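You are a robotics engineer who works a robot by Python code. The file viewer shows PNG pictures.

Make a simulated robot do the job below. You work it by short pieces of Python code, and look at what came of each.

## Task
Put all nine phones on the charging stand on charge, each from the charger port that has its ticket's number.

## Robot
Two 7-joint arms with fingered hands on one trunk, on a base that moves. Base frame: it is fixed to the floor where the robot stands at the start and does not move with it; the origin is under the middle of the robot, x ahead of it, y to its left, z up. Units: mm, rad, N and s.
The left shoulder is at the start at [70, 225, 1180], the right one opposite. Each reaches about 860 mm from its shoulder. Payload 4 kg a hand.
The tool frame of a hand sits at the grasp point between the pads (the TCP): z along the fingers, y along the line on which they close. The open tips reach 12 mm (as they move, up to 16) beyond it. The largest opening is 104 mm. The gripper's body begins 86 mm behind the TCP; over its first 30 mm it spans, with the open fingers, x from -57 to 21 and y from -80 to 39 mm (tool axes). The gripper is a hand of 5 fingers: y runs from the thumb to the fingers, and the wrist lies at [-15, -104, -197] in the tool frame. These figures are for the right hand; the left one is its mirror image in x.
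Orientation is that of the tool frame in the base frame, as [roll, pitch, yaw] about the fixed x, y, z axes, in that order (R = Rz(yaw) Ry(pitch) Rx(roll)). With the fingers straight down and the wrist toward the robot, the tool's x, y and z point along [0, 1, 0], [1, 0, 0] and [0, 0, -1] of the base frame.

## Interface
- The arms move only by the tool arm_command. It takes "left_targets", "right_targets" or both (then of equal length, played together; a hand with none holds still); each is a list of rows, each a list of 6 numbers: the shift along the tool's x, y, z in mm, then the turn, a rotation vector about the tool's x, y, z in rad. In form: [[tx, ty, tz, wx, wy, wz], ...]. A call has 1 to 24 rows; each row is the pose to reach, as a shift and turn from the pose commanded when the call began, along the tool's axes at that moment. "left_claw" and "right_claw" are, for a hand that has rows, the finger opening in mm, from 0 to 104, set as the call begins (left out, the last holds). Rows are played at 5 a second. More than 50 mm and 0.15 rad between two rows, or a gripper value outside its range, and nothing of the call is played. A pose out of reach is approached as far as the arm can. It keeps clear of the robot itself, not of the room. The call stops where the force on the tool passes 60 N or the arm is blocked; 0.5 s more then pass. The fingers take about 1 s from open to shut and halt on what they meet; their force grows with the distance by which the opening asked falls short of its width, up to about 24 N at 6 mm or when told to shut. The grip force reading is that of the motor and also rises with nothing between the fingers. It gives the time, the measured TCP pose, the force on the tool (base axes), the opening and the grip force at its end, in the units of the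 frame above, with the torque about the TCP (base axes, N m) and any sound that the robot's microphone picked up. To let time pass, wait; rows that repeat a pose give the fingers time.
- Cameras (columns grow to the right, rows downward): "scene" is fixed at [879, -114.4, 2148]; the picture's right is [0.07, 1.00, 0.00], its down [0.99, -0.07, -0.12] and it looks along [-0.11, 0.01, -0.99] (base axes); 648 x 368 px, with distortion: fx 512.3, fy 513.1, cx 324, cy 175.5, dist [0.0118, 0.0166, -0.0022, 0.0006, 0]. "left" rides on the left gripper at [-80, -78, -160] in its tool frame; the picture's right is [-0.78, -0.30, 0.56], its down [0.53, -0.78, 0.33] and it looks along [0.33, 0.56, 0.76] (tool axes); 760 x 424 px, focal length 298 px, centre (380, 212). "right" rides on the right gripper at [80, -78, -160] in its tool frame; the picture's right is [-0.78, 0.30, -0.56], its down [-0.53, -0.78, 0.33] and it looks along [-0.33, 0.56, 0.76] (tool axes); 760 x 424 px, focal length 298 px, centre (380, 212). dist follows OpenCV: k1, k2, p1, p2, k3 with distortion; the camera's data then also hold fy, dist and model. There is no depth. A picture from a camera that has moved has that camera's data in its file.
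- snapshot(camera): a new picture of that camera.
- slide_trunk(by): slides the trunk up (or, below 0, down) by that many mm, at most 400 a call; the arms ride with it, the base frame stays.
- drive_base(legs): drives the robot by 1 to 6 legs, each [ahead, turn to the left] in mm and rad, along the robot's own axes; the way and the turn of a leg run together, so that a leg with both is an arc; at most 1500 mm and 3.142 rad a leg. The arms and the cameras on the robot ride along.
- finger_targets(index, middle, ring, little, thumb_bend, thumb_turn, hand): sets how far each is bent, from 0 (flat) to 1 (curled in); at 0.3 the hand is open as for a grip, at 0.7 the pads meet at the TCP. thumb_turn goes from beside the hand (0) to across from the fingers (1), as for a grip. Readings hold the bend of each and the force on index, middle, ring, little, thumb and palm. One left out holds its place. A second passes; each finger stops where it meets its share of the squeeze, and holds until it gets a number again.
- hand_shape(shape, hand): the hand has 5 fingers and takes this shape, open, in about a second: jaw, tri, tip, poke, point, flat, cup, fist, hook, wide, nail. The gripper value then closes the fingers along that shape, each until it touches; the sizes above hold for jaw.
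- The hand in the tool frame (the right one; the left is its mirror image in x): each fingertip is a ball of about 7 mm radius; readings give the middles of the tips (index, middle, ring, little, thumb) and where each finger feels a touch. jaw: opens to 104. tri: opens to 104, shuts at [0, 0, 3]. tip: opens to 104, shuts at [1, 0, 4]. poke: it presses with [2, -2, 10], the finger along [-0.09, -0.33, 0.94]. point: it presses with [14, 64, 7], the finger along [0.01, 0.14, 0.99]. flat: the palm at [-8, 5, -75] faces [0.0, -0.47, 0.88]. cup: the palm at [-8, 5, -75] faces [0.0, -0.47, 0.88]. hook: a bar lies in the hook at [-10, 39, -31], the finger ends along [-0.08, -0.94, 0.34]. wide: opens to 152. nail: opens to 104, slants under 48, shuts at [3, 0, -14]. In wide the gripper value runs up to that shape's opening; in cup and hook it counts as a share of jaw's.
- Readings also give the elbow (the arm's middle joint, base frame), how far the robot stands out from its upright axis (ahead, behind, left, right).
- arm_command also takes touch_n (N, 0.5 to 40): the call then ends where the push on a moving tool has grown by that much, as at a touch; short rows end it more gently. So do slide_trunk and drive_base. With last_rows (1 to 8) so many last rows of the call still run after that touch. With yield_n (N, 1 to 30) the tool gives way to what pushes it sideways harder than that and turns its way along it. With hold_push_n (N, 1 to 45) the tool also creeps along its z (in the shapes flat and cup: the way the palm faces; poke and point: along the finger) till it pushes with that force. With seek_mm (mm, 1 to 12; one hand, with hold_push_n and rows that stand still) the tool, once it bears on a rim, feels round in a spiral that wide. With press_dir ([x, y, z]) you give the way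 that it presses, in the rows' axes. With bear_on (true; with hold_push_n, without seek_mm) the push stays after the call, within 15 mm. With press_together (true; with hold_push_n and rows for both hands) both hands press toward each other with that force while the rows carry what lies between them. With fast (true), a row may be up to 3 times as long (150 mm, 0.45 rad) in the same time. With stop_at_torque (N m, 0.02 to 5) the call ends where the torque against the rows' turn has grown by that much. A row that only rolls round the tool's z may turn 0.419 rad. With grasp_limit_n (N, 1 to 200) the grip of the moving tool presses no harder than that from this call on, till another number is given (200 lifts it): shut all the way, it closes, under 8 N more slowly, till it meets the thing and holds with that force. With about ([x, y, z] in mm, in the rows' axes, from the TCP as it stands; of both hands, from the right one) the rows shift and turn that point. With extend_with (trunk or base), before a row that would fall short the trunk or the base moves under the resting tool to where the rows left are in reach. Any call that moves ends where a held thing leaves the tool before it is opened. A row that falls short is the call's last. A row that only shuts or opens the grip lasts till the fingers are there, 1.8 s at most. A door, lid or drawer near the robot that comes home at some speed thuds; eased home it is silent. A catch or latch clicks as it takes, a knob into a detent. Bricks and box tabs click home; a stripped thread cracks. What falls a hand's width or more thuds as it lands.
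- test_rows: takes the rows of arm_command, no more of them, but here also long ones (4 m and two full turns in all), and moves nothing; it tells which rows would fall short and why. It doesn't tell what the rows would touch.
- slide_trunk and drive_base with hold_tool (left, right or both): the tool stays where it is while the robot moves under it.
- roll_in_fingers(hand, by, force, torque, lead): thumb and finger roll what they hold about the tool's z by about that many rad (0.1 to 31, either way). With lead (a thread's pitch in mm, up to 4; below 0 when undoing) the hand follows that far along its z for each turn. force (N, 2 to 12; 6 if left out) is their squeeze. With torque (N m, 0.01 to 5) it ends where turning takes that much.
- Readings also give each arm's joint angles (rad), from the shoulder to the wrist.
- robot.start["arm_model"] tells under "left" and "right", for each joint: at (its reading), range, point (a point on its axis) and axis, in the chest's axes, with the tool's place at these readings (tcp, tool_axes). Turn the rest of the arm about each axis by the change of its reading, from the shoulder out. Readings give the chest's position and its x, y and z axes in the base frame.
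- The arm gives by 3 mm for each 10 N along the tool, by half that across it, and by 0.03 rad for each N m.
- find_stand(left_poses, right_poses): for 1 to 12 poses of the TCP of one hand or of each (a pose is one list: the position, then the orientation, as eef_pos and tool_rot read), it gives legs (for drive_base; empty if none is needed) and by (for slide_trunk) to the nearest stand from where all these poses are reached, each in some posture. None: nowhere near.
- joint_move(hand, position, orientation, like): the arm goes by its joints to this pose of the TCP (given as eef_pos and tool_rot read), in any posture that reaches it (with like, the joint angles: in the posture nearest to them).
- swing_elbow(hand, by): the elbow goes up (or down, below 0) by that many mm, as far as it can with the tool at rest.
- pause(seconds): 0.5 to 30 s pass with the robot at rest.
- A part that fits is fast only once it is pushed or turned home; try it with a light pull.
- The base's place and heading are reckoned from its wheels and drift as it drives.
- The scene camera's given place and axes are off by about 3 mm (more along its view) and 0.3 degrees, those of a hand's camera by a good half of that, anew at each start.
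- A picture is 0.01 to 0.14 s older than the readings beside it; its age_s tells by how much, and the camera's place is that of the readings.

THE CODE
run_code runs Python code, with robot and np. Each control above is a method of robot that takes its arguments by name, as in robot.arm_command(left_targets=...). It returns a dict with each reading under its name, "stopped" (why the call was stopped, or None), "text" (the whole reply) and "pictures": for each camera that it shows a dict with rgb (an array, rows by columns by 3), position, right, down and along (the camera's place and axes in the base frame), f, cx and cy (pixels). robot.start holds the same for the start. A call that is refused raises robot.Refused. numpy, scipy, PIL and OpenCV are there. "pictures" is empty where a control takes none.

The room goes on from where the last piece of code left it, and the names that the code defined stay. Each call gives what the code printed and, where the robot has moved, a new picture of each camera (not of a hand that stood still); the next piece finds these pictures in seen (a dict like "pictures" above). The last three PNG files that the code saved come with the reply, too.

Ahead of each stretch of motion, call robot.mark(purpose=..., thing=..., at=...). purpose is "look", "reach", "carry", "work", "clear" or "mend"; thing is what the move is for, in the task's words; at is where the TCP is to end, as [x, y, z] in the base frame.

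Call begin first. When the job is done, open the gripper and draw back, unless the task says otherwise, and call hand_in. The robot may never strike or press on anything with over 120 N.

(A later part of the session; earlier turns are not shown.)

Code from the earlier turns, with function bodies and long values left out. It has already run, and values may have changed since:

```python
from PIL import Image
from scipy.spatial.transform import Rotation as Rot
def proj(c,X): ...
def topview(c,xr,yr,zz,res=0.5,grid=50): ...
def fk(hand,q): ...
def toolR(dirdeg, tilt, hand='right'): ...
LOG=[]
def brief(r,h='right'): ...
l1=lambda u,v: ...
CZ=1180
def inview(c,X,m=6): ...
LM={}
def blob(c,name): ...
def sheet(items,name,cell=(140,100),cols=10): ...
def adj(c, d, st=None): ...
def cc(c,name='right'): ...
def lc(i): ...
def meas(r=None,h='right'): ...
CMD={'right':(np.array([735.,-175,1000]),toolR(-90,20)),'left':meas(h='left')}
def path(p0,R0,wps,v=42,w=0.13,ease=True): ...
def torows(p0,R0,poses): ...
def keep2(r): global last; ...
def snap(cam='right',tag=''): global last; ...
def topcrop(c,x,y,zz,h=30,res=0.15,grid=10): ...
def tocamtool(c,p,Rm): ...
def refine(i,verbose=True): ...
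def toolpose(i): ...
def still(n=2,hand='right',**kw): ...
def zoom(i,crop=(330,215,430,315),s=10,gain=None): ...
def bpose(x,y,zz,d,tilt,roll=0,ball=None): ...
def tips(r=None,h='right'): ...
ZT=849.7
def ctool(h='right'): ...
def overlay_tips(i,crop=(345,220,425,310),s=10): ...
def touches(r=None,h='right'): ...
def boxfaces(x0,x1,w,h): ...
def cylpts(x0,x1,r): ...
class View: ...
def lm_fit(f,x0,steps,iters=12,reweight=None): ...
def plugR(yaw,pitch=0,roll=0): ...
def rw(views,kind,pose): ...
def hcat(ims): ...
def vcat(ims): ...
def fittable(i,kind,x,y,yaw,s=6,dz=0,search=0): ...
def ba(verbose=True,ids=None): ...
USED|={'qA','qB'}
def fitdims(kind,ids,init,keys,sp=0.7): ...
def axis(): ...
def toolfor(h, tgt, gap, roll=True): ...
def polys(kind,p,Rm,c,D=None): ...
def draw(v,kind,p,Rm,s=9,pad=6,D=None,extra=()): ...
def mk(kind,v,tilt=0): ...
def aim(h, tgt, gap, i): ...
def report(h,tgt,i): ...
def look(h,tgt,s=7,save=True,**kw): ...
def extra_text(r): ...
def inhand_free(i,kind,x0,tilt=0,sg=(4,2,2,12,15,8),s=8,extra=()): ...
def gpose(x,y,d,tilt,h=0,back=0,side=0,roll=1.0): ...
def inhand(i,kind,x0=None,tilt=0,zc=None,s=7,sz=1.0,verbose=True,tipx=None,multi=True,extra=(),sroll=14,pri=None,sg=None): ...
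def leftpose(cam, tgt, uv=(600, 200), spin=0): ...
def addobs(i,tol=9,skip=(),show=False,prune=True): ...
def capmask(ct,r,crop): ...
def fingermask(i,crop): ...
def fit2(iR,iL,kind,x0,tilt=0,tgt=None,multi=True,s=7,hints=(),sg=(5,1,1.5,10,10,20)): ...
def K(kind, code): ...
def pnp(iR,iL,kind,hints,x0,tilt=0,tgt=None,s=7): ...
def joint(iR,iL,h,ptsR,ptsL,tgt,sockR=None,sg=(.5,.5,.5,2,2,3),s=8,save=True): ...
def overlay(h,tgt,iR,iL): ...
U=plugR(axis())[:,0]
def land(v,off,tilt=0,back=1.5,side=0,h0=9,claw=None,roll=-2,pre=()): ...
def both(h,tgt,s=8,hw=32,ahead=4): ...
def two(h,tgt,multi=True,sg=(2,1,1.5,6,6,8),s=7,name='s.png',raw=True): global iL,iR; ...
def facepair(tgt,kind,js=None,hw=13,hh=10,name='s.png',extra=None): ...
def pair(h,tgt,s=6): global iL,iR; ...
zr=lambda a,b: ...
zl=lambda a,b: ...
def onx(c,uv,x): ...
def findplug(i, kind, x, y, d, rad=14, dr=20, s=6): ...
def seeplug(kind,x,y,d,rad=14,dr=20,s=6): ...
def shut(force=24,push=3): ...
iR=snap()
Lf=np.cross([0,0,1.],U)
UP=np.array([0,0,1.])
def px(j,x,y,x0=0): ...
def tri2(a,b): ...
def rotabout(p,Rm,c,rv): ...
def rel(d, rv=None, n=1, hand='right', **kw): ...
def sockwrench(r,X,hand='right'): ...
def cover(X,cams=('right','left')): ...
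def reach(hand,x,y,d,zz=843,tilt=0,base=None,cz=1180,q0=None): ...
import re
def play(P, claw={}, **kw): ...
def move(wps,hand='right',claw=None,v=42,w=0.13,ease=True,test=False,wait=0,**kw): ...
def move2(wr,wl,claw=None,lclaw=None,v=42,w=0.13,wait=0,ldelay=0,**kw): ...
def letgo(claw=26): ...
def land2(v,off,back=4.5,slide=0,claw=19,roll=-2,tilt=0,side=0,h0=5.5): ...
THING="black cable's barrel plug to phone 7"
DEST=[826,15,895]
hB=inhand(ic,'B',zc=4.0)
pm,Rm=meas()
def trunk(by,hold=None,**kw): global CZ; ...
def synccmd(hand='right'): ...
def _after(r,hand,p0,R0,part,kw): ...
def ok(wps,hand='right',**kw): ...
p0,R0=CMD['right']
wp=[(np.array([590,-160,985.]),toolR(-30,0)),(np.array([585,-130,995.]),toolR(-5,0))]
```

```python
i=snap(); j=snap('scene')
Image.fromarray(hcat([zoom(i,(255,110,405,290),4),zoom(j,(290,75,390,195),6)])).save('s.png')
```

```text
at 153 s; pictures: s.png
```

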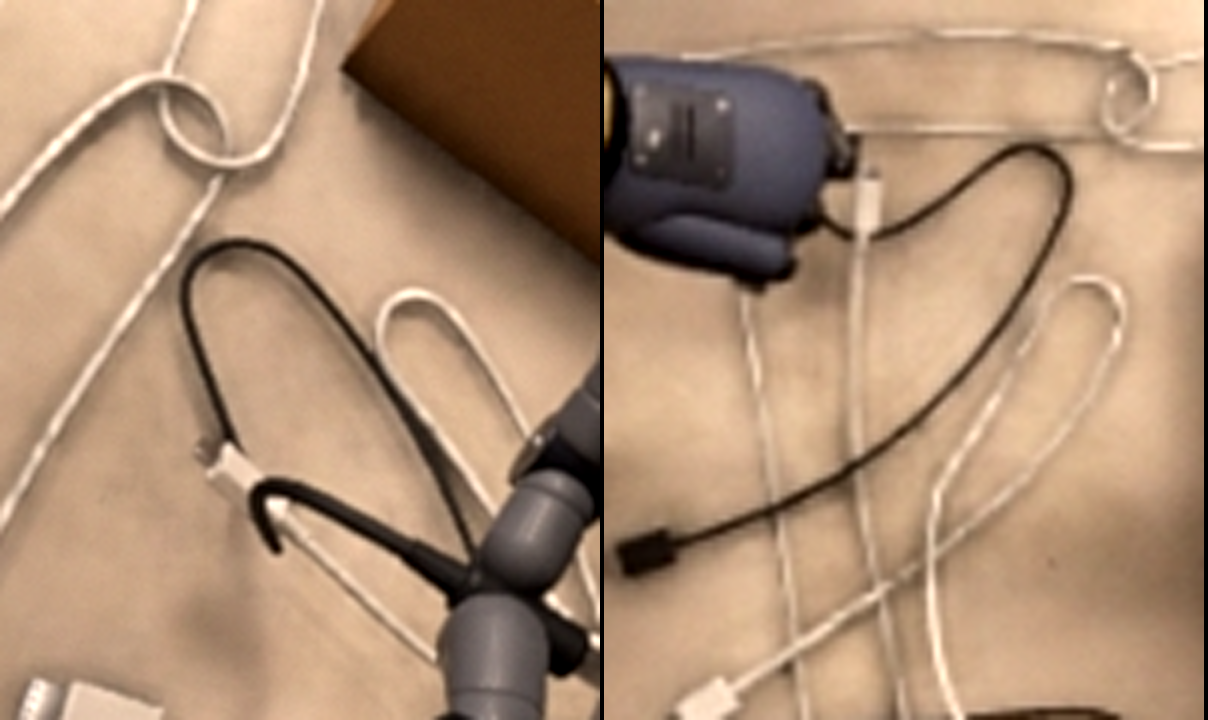

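```python
wp=[(np.array([555,-115,1055.]),toolR(0,0))]
if ok(wp): r=move(wp,v=30); tips()
i=snap(); j=snap('scene')
Image.fromarray(hcat([zoom(i,(255,130,425,330),3.5),zoom(j,(290,75,390,195),6)])).save('s.png')
```

```text
t 154.4 stop None pos [555.1, -117.7, 1053.7] rot [-3.141, -0.006, -3.137] F [0.7, -0.4, -0.2] w 2.9 gf 21.7 ff [18.5, 0.0, 0.1, 0.0, 18.1, 0.0]
tips tool [  4.4   7.4 -14.4] [  3.7  -9.5 -17.1] world [ 550.8 -110.3 1068.1] [ 551.5 -127.2 1070.8]
at 155 s; pictures: scene, right, s.png
```

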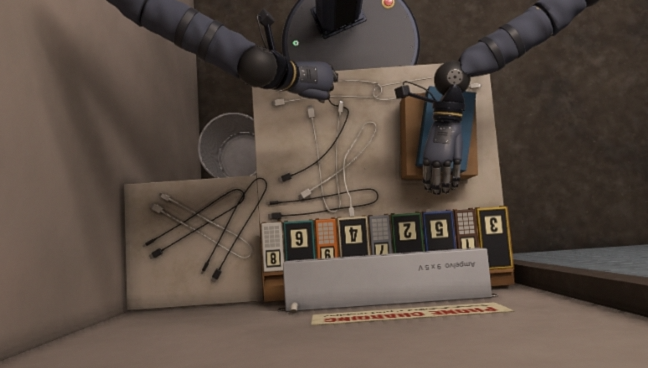

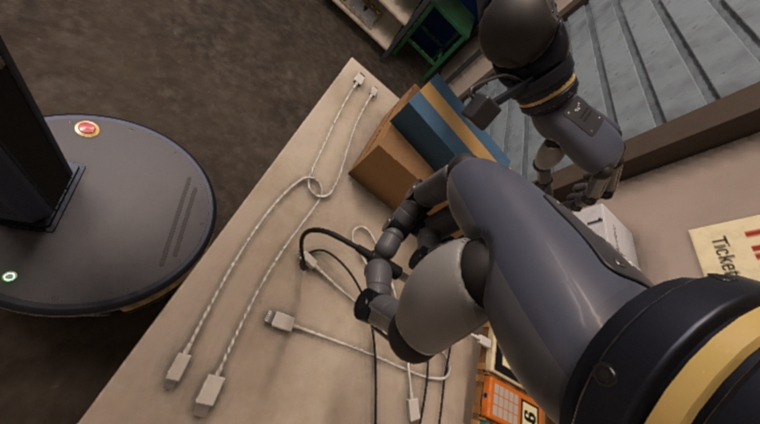

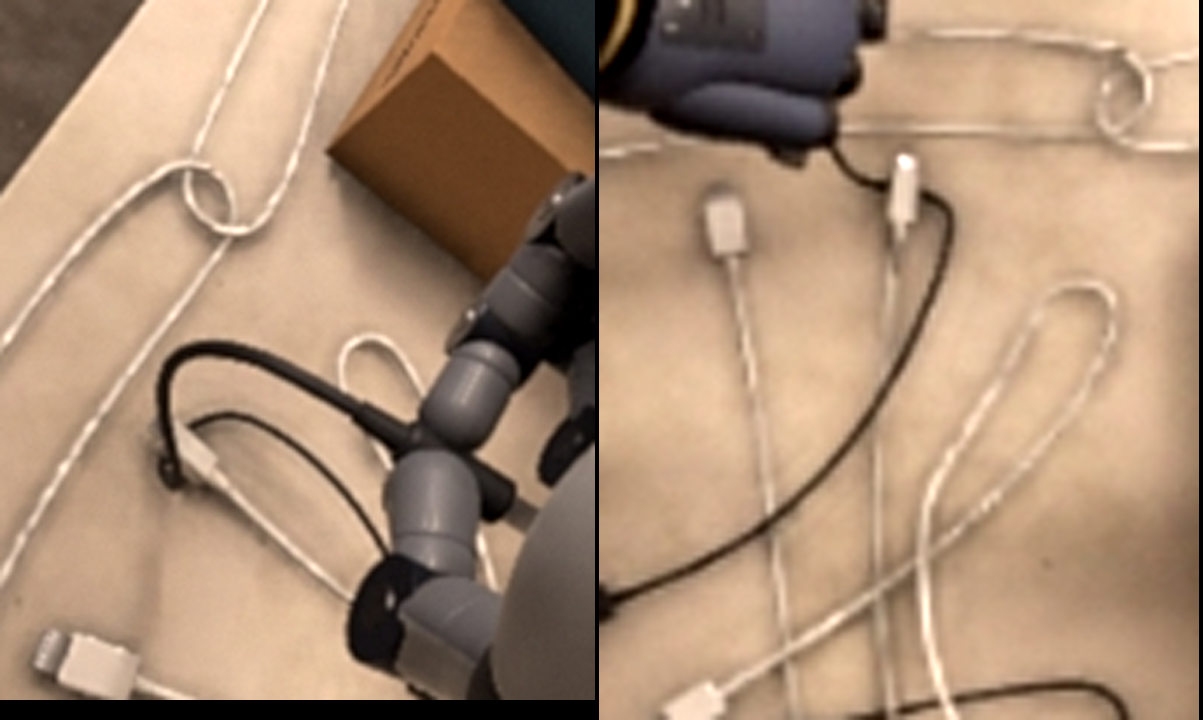

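```python
wp=[(np.array([528,-85,1105.]),toolR(0,0))]
if ok(wp): r=move(wp,v=30); tips()
i=snap(); j=snap('scene')
Image.fromarray(hcat([zoom(i,(255,150,425,350),3.5),zoom(j,(280,75,390,195),6)])).save('s.png')
```

```text
t 156.9 stop None pos [527.0, -86.2, 1104.6] rot [-3.141, -0.001, -3.14] F [-1.0, 0.1, 0.5] w 2.9 gf 21.6 ff [19.1, 0.0, 0.0, 0.1, 18.3, 0.0]
tips tool [  4.4   7.4 -14.4] [  4.2  -8.9 -15.2] world [ 522.6  -78.8 1119. ] [ 522.8  -95.1 1119.8]
at 157 s; pictures: scene, right, s.png
```

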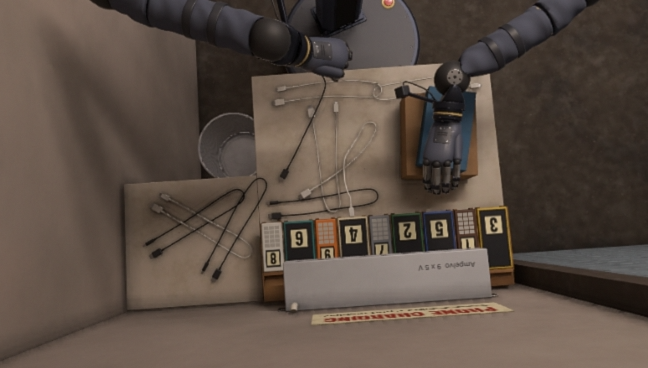

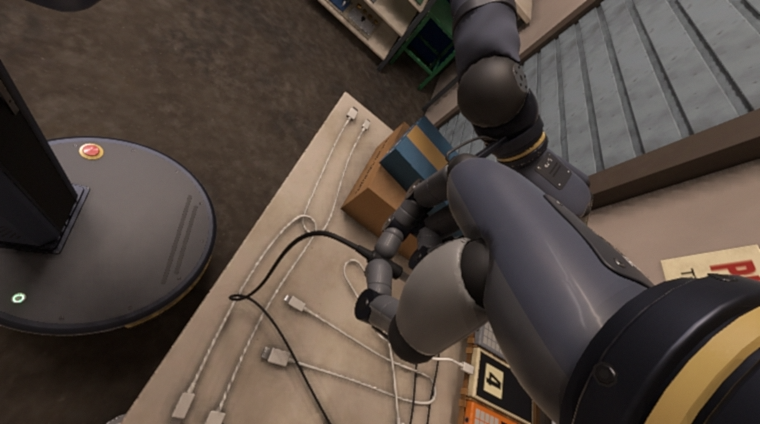

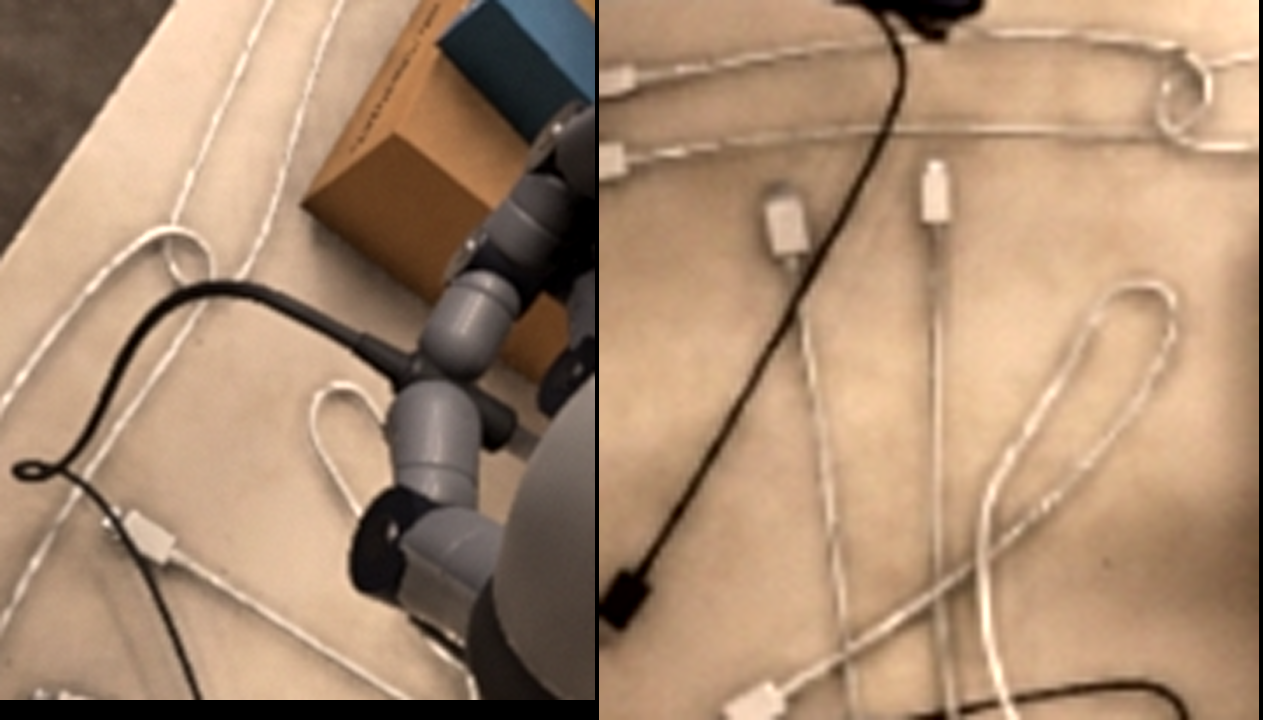

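```python
hB=inhand(i,'B',x0=hB['v'],zc=4.0)
pt,Rt=toolfor(hB,LM['s7'],13); print(pt,np.degrees(Rot.from_matrix(toolR(0,0).T@Rt).as_rotvec()))
wp=[(np.array([680,-35,1040.]),toolR(0,0)),(pt+[-22,-3,35],Rt),(pt+[0,-1.5,1.5],Rt)]
robot.mark(purpose='carry',thing=THING,at=pt.round(0).tolist())
if ok(wp): r=move(wp,v=40); tips()
h=two(hB,LM['s7'],multi=True,sg=(2,1,1.5,8,8,8))
```

```text
inhand 136 [ -0.14  -1.04 -11.89  -3.3    8.13  -0.  ] prior [  4.3   -0.35 -10.8 ] tip [-18.28  -2.08 -14.48] cost 270
[810.24  12.82 894.96] [-0.26  8.13 -2.97]
t 160.0 stop None pos [809.0, 14.5, 895.2] rot [3.128, -0.146, -3.084] F [0.1, 1.0, -1.1] w 2.6 gf 21.8 ff [20.2, 0.0, 0.0, 0.0, 19.1, 0.0]
tips tool [  4.4   7.4 -14.4] [  3.4  -9.3 -15.9] world [806.3  21.6 910.2] [808.5   4.9 911.3]
fit2 [ -0.12  -1.58 -12.83  -1.46   7.21   0.  ] tip [-18.32  -2.05 -15.14] cost 379
tip vs socket (in,left,up) [-14.6   2.    0.1] roll,pitch-up,yaw [ 0.5 -1.   1.9]
['p1', 'p2', 'p3', 't1', 't3'] 11
at 160 s; pictures: scene, right, s.png
```

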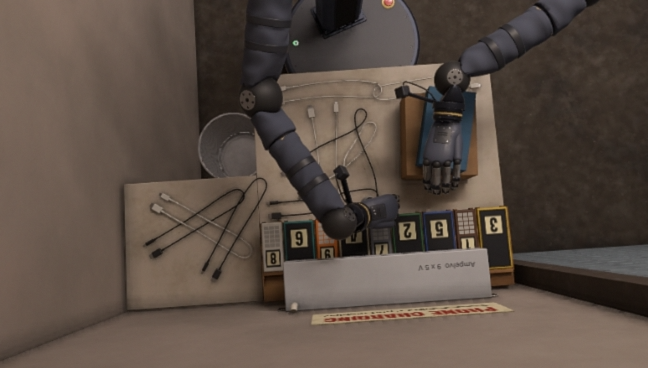

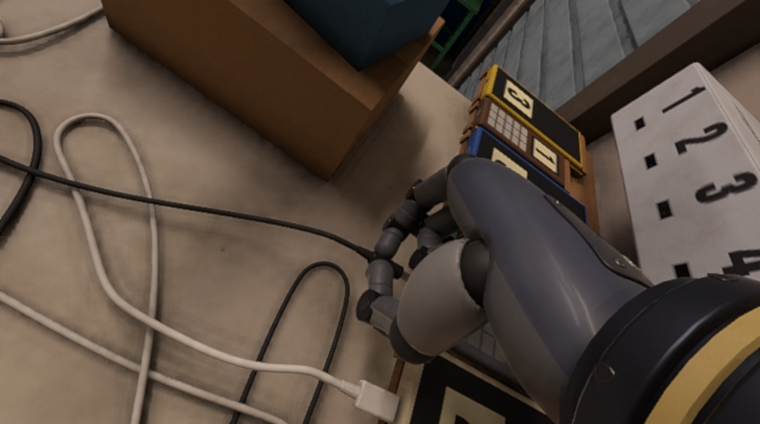

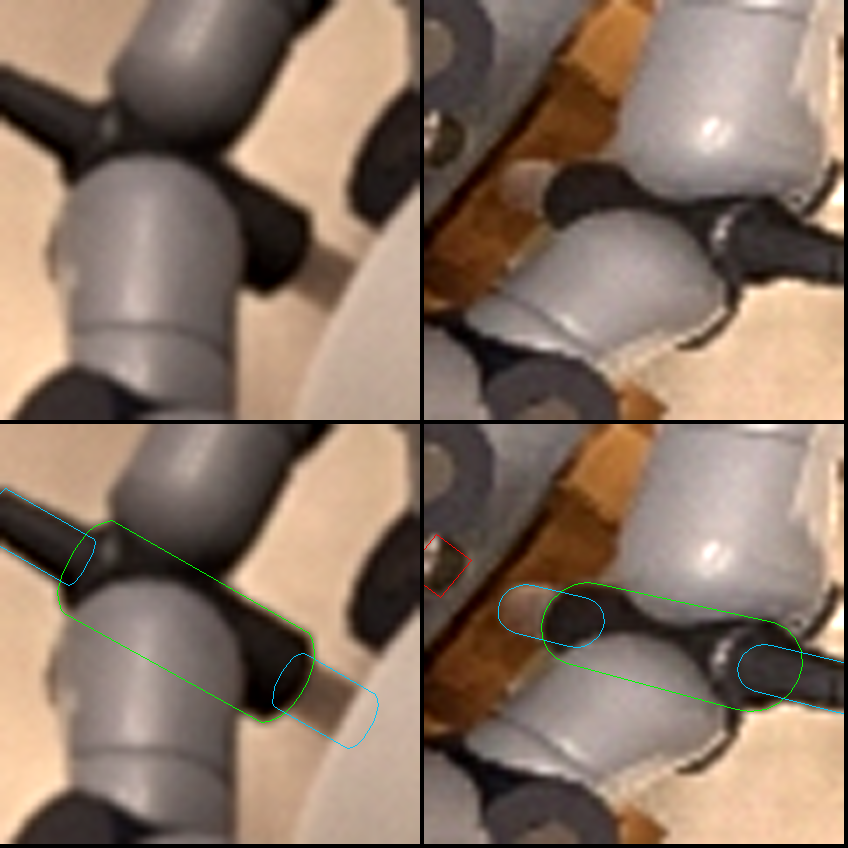

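```python
p_,R_=aim(h,LM['s7'],2.5,iR)
r=move([(p_,R_)],v=6,w=0.06,touch_n=2.5); tips(); touches()
h=two(h,LM['s7'],multi=False)
facepair(LM['s7'],'B',name='f.png')
```

```text
t 161.1 stop None pos [820.5, 9.8, 894.0] rot [-3.142, -0.127, -3.115] F [-0.4, -0.2, 0.2] w 2.6 gf 22.1 ff [20.3, 0.0, 0.0, 0.1, 19.1, 0.0]
tips tool [  4.4   7.4 -14.4] [  3.4  -9.3 -15.9] world [817.8  17.1 908.8] [819.4   0.5 910.2]
touch [(0, [2.6, 2.9, -11.9], [819.4, 12.7, 906.1]), (4, [2.7, -4.8, -14.4], [819.8, 5.0, 908.6])]
fit2 [ -0.94  -0.81 -11.56  -1.87   8.42  -0.  ] tip [-19.08  -1.41 -14.25] cost 365
tip vs socket (in,left,up) [-2.6 -2.3 -0. ] roll,pitch-up,yaw [-0.3  1.2 -0.1]
['p1', 'p2', 'p3', 'p4', 's4', 't1'] 12
at 161 s; pictures: scene, right, s.png, f.png
```

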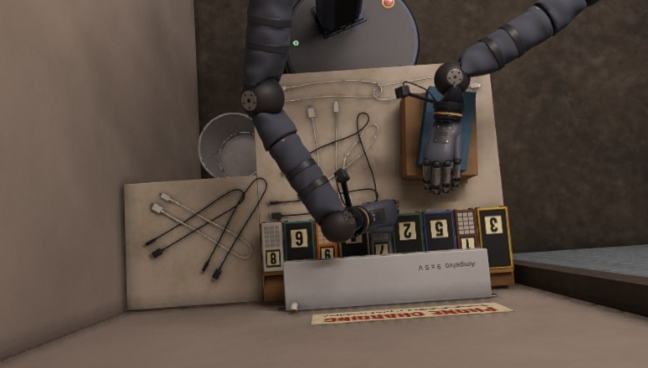

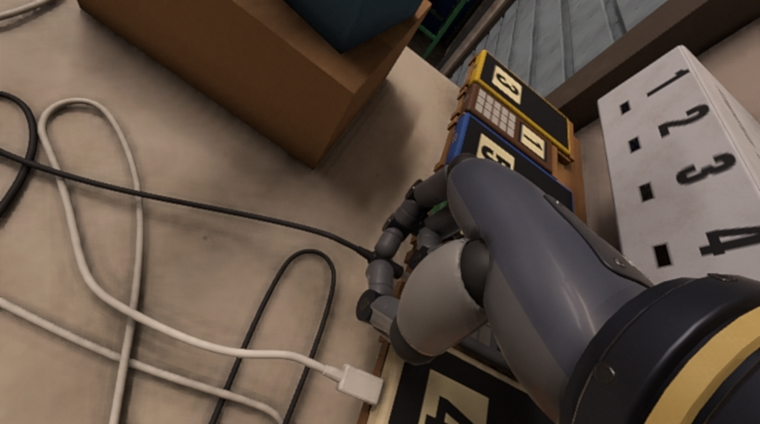

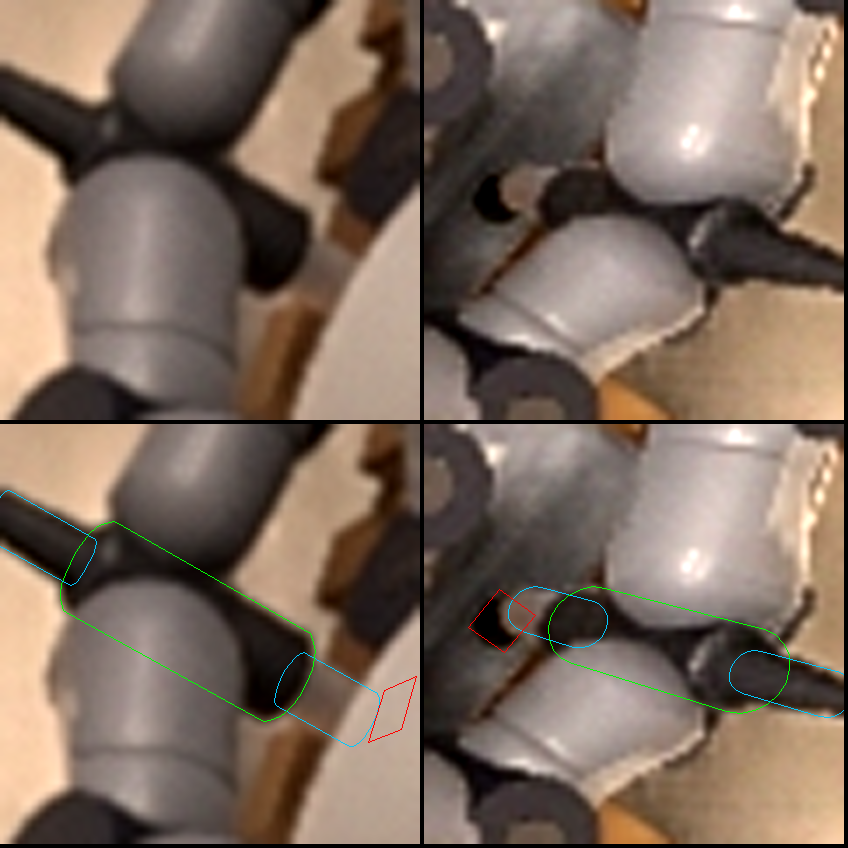

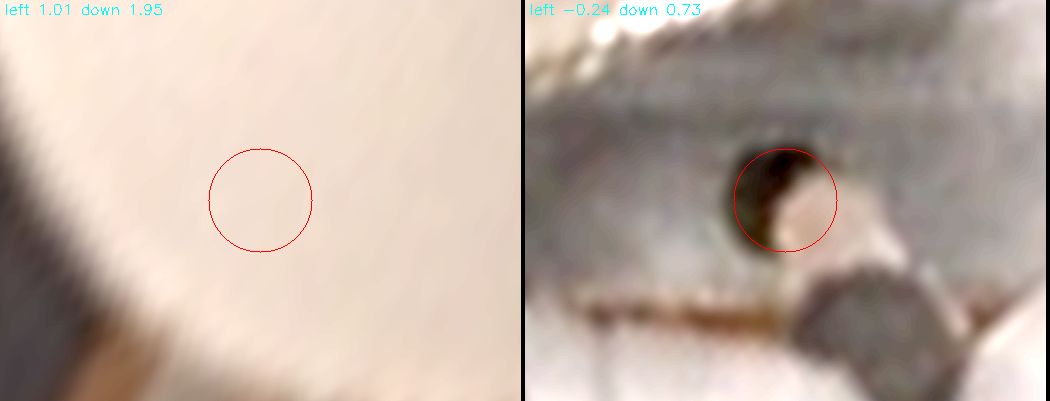

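```python
USED.add('s4') if isinstance(USED,set) else USED.append('s4')
addobs(iR); refine(iR); report(h,LM['s7'],iR)
def nudge(fw,left,up,touch=1.5,v=1.3):
    p0,R0=CMD['right']; d=left*Lf+up*UP
    r=move([(p0+d+min(fw,1.0)*0.5*U,R0),(p0+d+fw*U,R0)],v=v,ease=False,touch_n=touch); tips(); return r
robot.mark(purpose='work',thing="barrel plug into phone 7",at=(CMD['right'][0]+11*U).round(0).tolist())
nudge(1.8,1.6,-0.4)
pair(h,LM['s7'])
```

```text
pic 140 ['p1', 'p2', 'p3', 'p4', 't1', 't3'] shift [-0.1  0.5  0.2] rot [1.  1.5 0.6] rms 0.14
tip vs socket (in,left,up) [-1.2 -0.8 -0.6] roll,pitch-up,yaw [-0.2  1.2 -0.1]
t 161.9 stop None pos [824.0, 12.2, 894.9] rot [-3.142, -0.127, -3.115] F [-0.7, -1.1, 0.4] w 3.2 gf 22.4 ff [20.3, 0.1, 0.1, 0.0, 19.6, 0.0]
tips tool [  4.4   7.4 -14.4] [  3.4  -9.3 -15.9] world [821.3  19.5 909.7] [822.9   2.9 911.1]
tool [822.52  13.61 893.95] cmd [824.4   11.39 895.65]
tip vs socket (in,left,up) [-0.2  1.1 -1. ] roll,pitch-up,yaw [-0.2  1.2 -0.1]
at 162 s; pictures: scene, s.png
```

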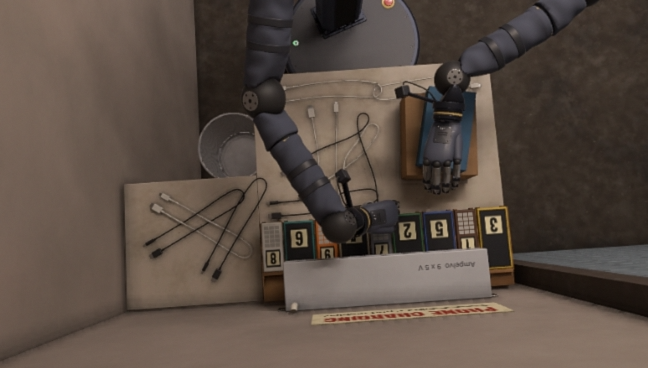

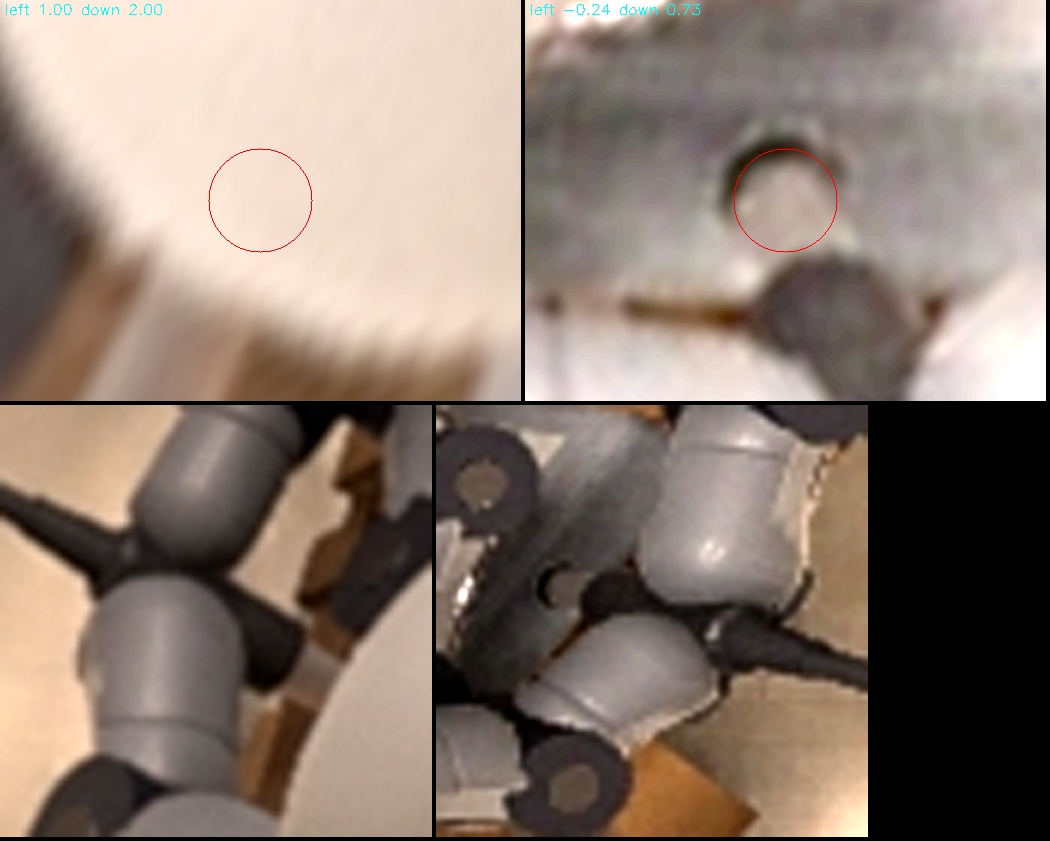

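```python
def heard(r): return [l for l in r['text'].split('\n') if l.startswith('heard')]
def push(left=0,up=0,first=7,fmax=18,steps=9,D=None,crop=None):
    # straight push to a first resistance, then short steps that null the side load, till the snap
    D=U if D is None else D; p0,R0=CMD['right']; d=left*Lf+up*UP; F0=np.zeros(3); ims=[]; x0=meas()[0]
    r=last
    if first:
        r=move([(p0+d+0.4*D,R0),(p0+d+14*D,R0)],v=1.6,ease=False,touch_n=first)
        if heard(r): return True
    for k in range(steps):
        F=np.array(r['right_force']); fa=-F@D; side=F-(F@D)*D; side=np.sign(side)*np.clip(abs(side)-0.8,0,None)
        if fa>fmax: break
        fw=float(np.clip((min(fmax+1,fa+7)-fa)*0.33,0.6,2.4)); c=np.clip(side*0.3,-1,1)
        r=rel(fw*D+c); t=np.array(r['right_fingertips']); print('   in',round((meas()[0]-x0)@D,1),'tips x',t[0,0],t[4,0],heard(r))
        if heard(r): return True
        if (meas()[0]-x0)@D>16: break
    return False
got=push(0.1,0.5); touches()
pair(h,LM['s7'])
```

```text
t 163.8 stop stopped in row 7 (right hand): the force on the tool changed by as much as was asked; the commanded pose now lies on the row's line, as far along as the tool got pos [827.0, 13.3, 895.3] rot [3.14, -0.126, -3.115] F [-1.4, -0.2, -0.2] w 3.1 gf 22.1 ff [20.6, 0.0, 0.1, 0.0, 19.0, 0.0]
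t 164.3 stop None pos [827.7, 12.6, 895.0] rot [-3.142, -0.127, -3.113] F [-4.9, 0.8, 0.5] w 3.1 gf 22.1 ff [22.1, 0.0, 0.0, 0.1, 18.7, 0.0]
   in 3.7 tips x 4.4 4.8 []
t 164.8 stop None pos [828.6, 13.7, 895.8] rot [3.141, -0.129, -3.113] F [-10.1, 0.8, -0.3] w 3.0 gf 21.8 ff [21.4, 0.1, 0.1, 0.1, 18.7, 0.0]
   in 4.6 tips x 4.4 3.4 []
t 165.5 stop None pos [832.8, 11.7, 894.9] rot [-3.141, -0.126, -3.114] F [-7.4, 1.4, 0.1] w 3.0 gf 21.4 ff [22.0, 0.1, 0.0, 0.0, 18.7, 0.0]
   in 8.8 tips x 4.4 3.4 ['heard: snap']
touch [(0, [1.6, 2.2, -12.0], [832.7, 13.9, 907.0]), (4, [4.4, -4.9, -14.5], [830.4, 6.7, 909.8])]
tool [832.91  13.29 894.21] cmd [833.91  11.47 896.15]
tip vs socket (in,left,up) [10.2  0.9 -0.7] roll,pitch-up,yaw [-0.3  1.2  0.1]
at 165 s; pictures: scene, right, s.png
```

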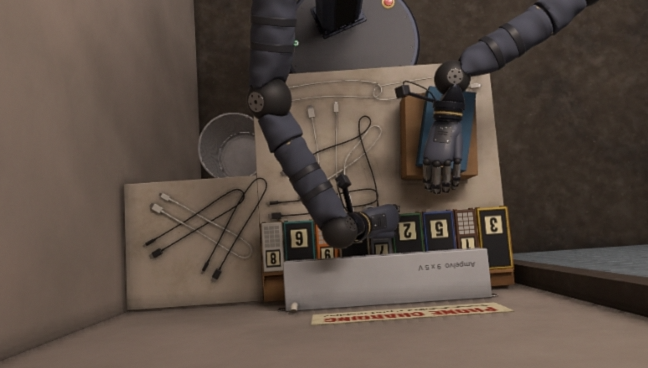

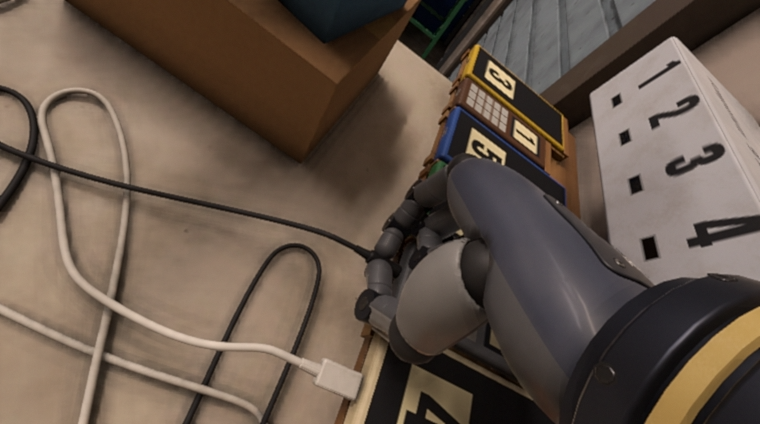

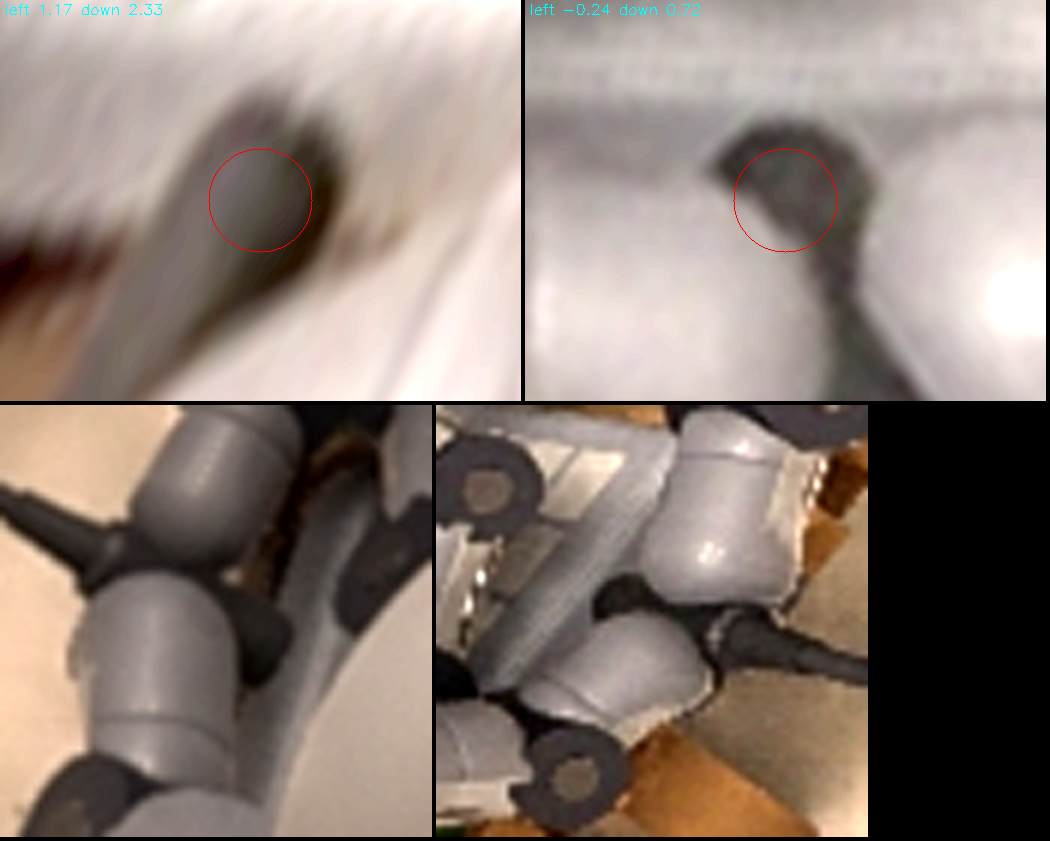

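```python
def pullcheck(D=None,want=2.2,hand=None):
    D=U if D is None else D; r=last
    robot.mark(purpose='work',thing='light pull: '+THING,at=(meas()[0]-4*D).round(0).tolist())
    for k in range(3):
        fa=np.array(r['right_force'])@D
        if fa>want-0.7: break
        d=float(np.clip((want-fa)*0.42+1.6,1.5,8)); r=rel(-d*D,n=max(1,int(np.ceil(d/3))))
    t=np.array(r['right_fingertips']); print('pull',round(np.array(r['right_force'])@D,1),'tips x',t[0,0],t[4,0],heard(r)); return r
pullcheck(); ia=snap('left'); ib=snap()
letgo(20); USED.add('s7') if isinstance(USED,set) else USED.append('s7')
p0,R0=CMD['right']
wp=[(p0+[-4,0,22],R0),(p0+[-30,-50,70],toolR(-8,0)),(np.array([770,-330,990.]),toolR(-55,0))]
robot.mark(purpose='reach',thing="side table's white cable, USB-C plug",at=[755,-503,870])
if ok(wp): r=move(wp,v=42)
i=snap(); iL=snap('left'); u_=proj(lc(iL),LM['s7']).round().astype(int)
Image.fromarray(hcat([zoom(j,(u_[0]-35,u_[1]-35,u_[0]+35,u_[1]+35),5) for j in(ia,iL)])).save('t.png')
Image.fromarray(topview(lc(i),(700,1000),(-600,-200),ZT+3,res=0.4)).save('a.png')
```

```text
t 166.9 stop None pos [829.7, 11.7, 894.7] rot [3.14, -0.127, -3.117] F [3.1, 0.0, 0.4] w 3.1 gf 21.9 ff [22.1, 0.0, 0.0, 0.1, 20.2, 0.0]
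pull 3.1 tips x 4.4 3.6 []
t 168.4 stop None pos [829.0, 11.8, 895.0] rot [3.14, -0.127, -3.115] F [-0.7, -0.1, 0.7] w 20.9 gf 0.2 ff [0.0, 0.0, 0.0, 0.0, 0.0, 0.0]
t 171.2 stop None pos [774.9, -329.5, 988.9] rot [-3.141, 0.0, 2.187] F [0.5, 0.2, 0.0] w 20.9 gf 0.1 ff [0.0, 0.0, 0.0, 0.0, 0.1, 0.0]
at 171 s; pictures: scene, right, t.png, a.png
```

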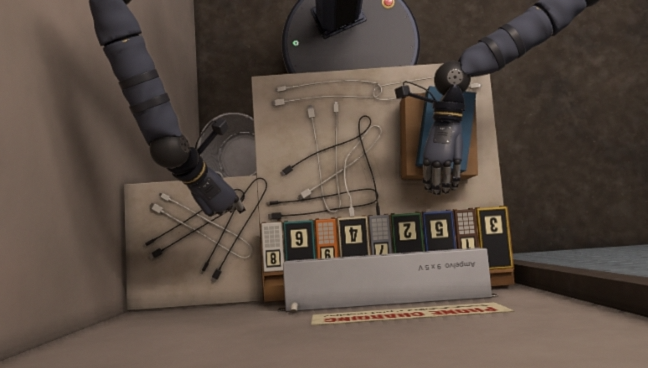

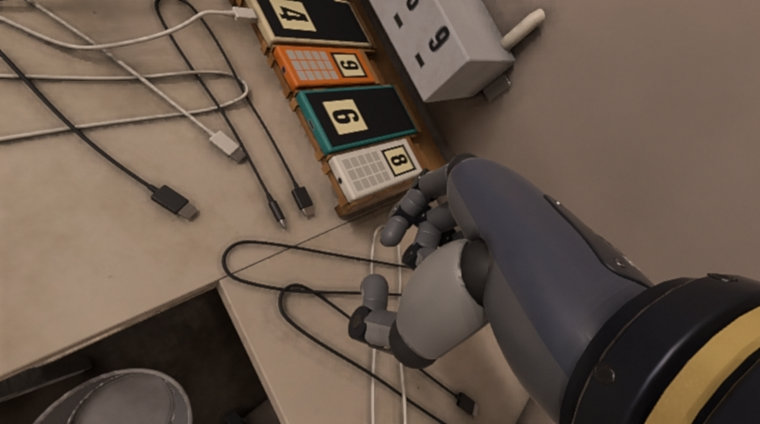

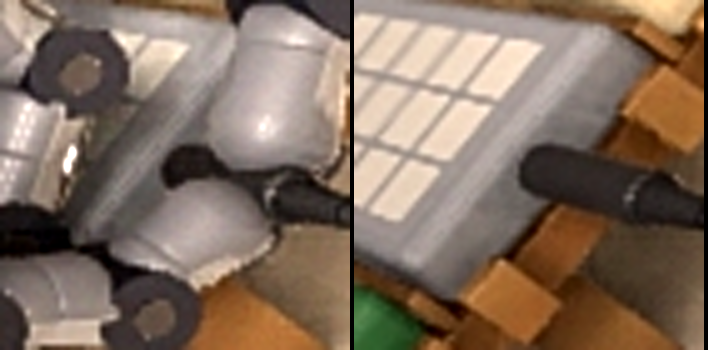

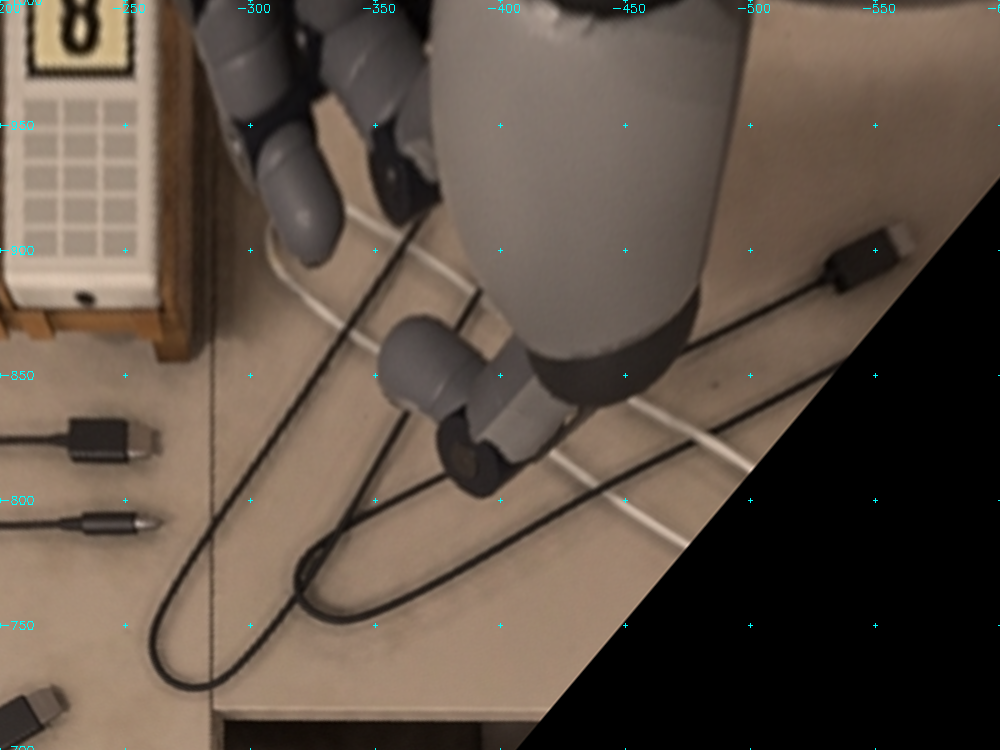

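```python
g=lambda a:(255*(a/255.)**0.6).astype(np.uint8)
Image.fromarray(vcat([hcat([g(LOG[1]['c']['rgb']),g(LOG[2]['c']['rgb'])]),hcat([g(LOG[138]['c']['rgb'] if LOG[138]['cam']=='right' else LOG[136]['c']['rgb']),g(LOG[i]['c']['rgb'])])])).save('a.png')
print(last['stands out'],last['right_joint angles'],last['right_elbow'], robot.start['stands out'])
_,_,pts=fk('right',np.array(last['right_joint angles'])); print(pts.round(0))
Image.fromarray(zoom(i,(200,215,440,400),5)).save('b.png')
```

```text
[660.0, 270.0, 341.0, 644.0] [0.279, 1.768, -0.665, 1.627, 2.114, -0.599, -0.572] [414.4, -465.0, 1299.5] [604.0, 270.0, 411.0, 576.0]
[[  70. -155.    0.]
 [  70. -225.    0.]
 [  64. -322.   19.]
 [  70. -551.   55.]
 [ 162. -577.   21.]
 [ 357. -591.  -58.]
 [ 389. -582. -102.]]
at 171 s; pictures: a.png, b.png
```

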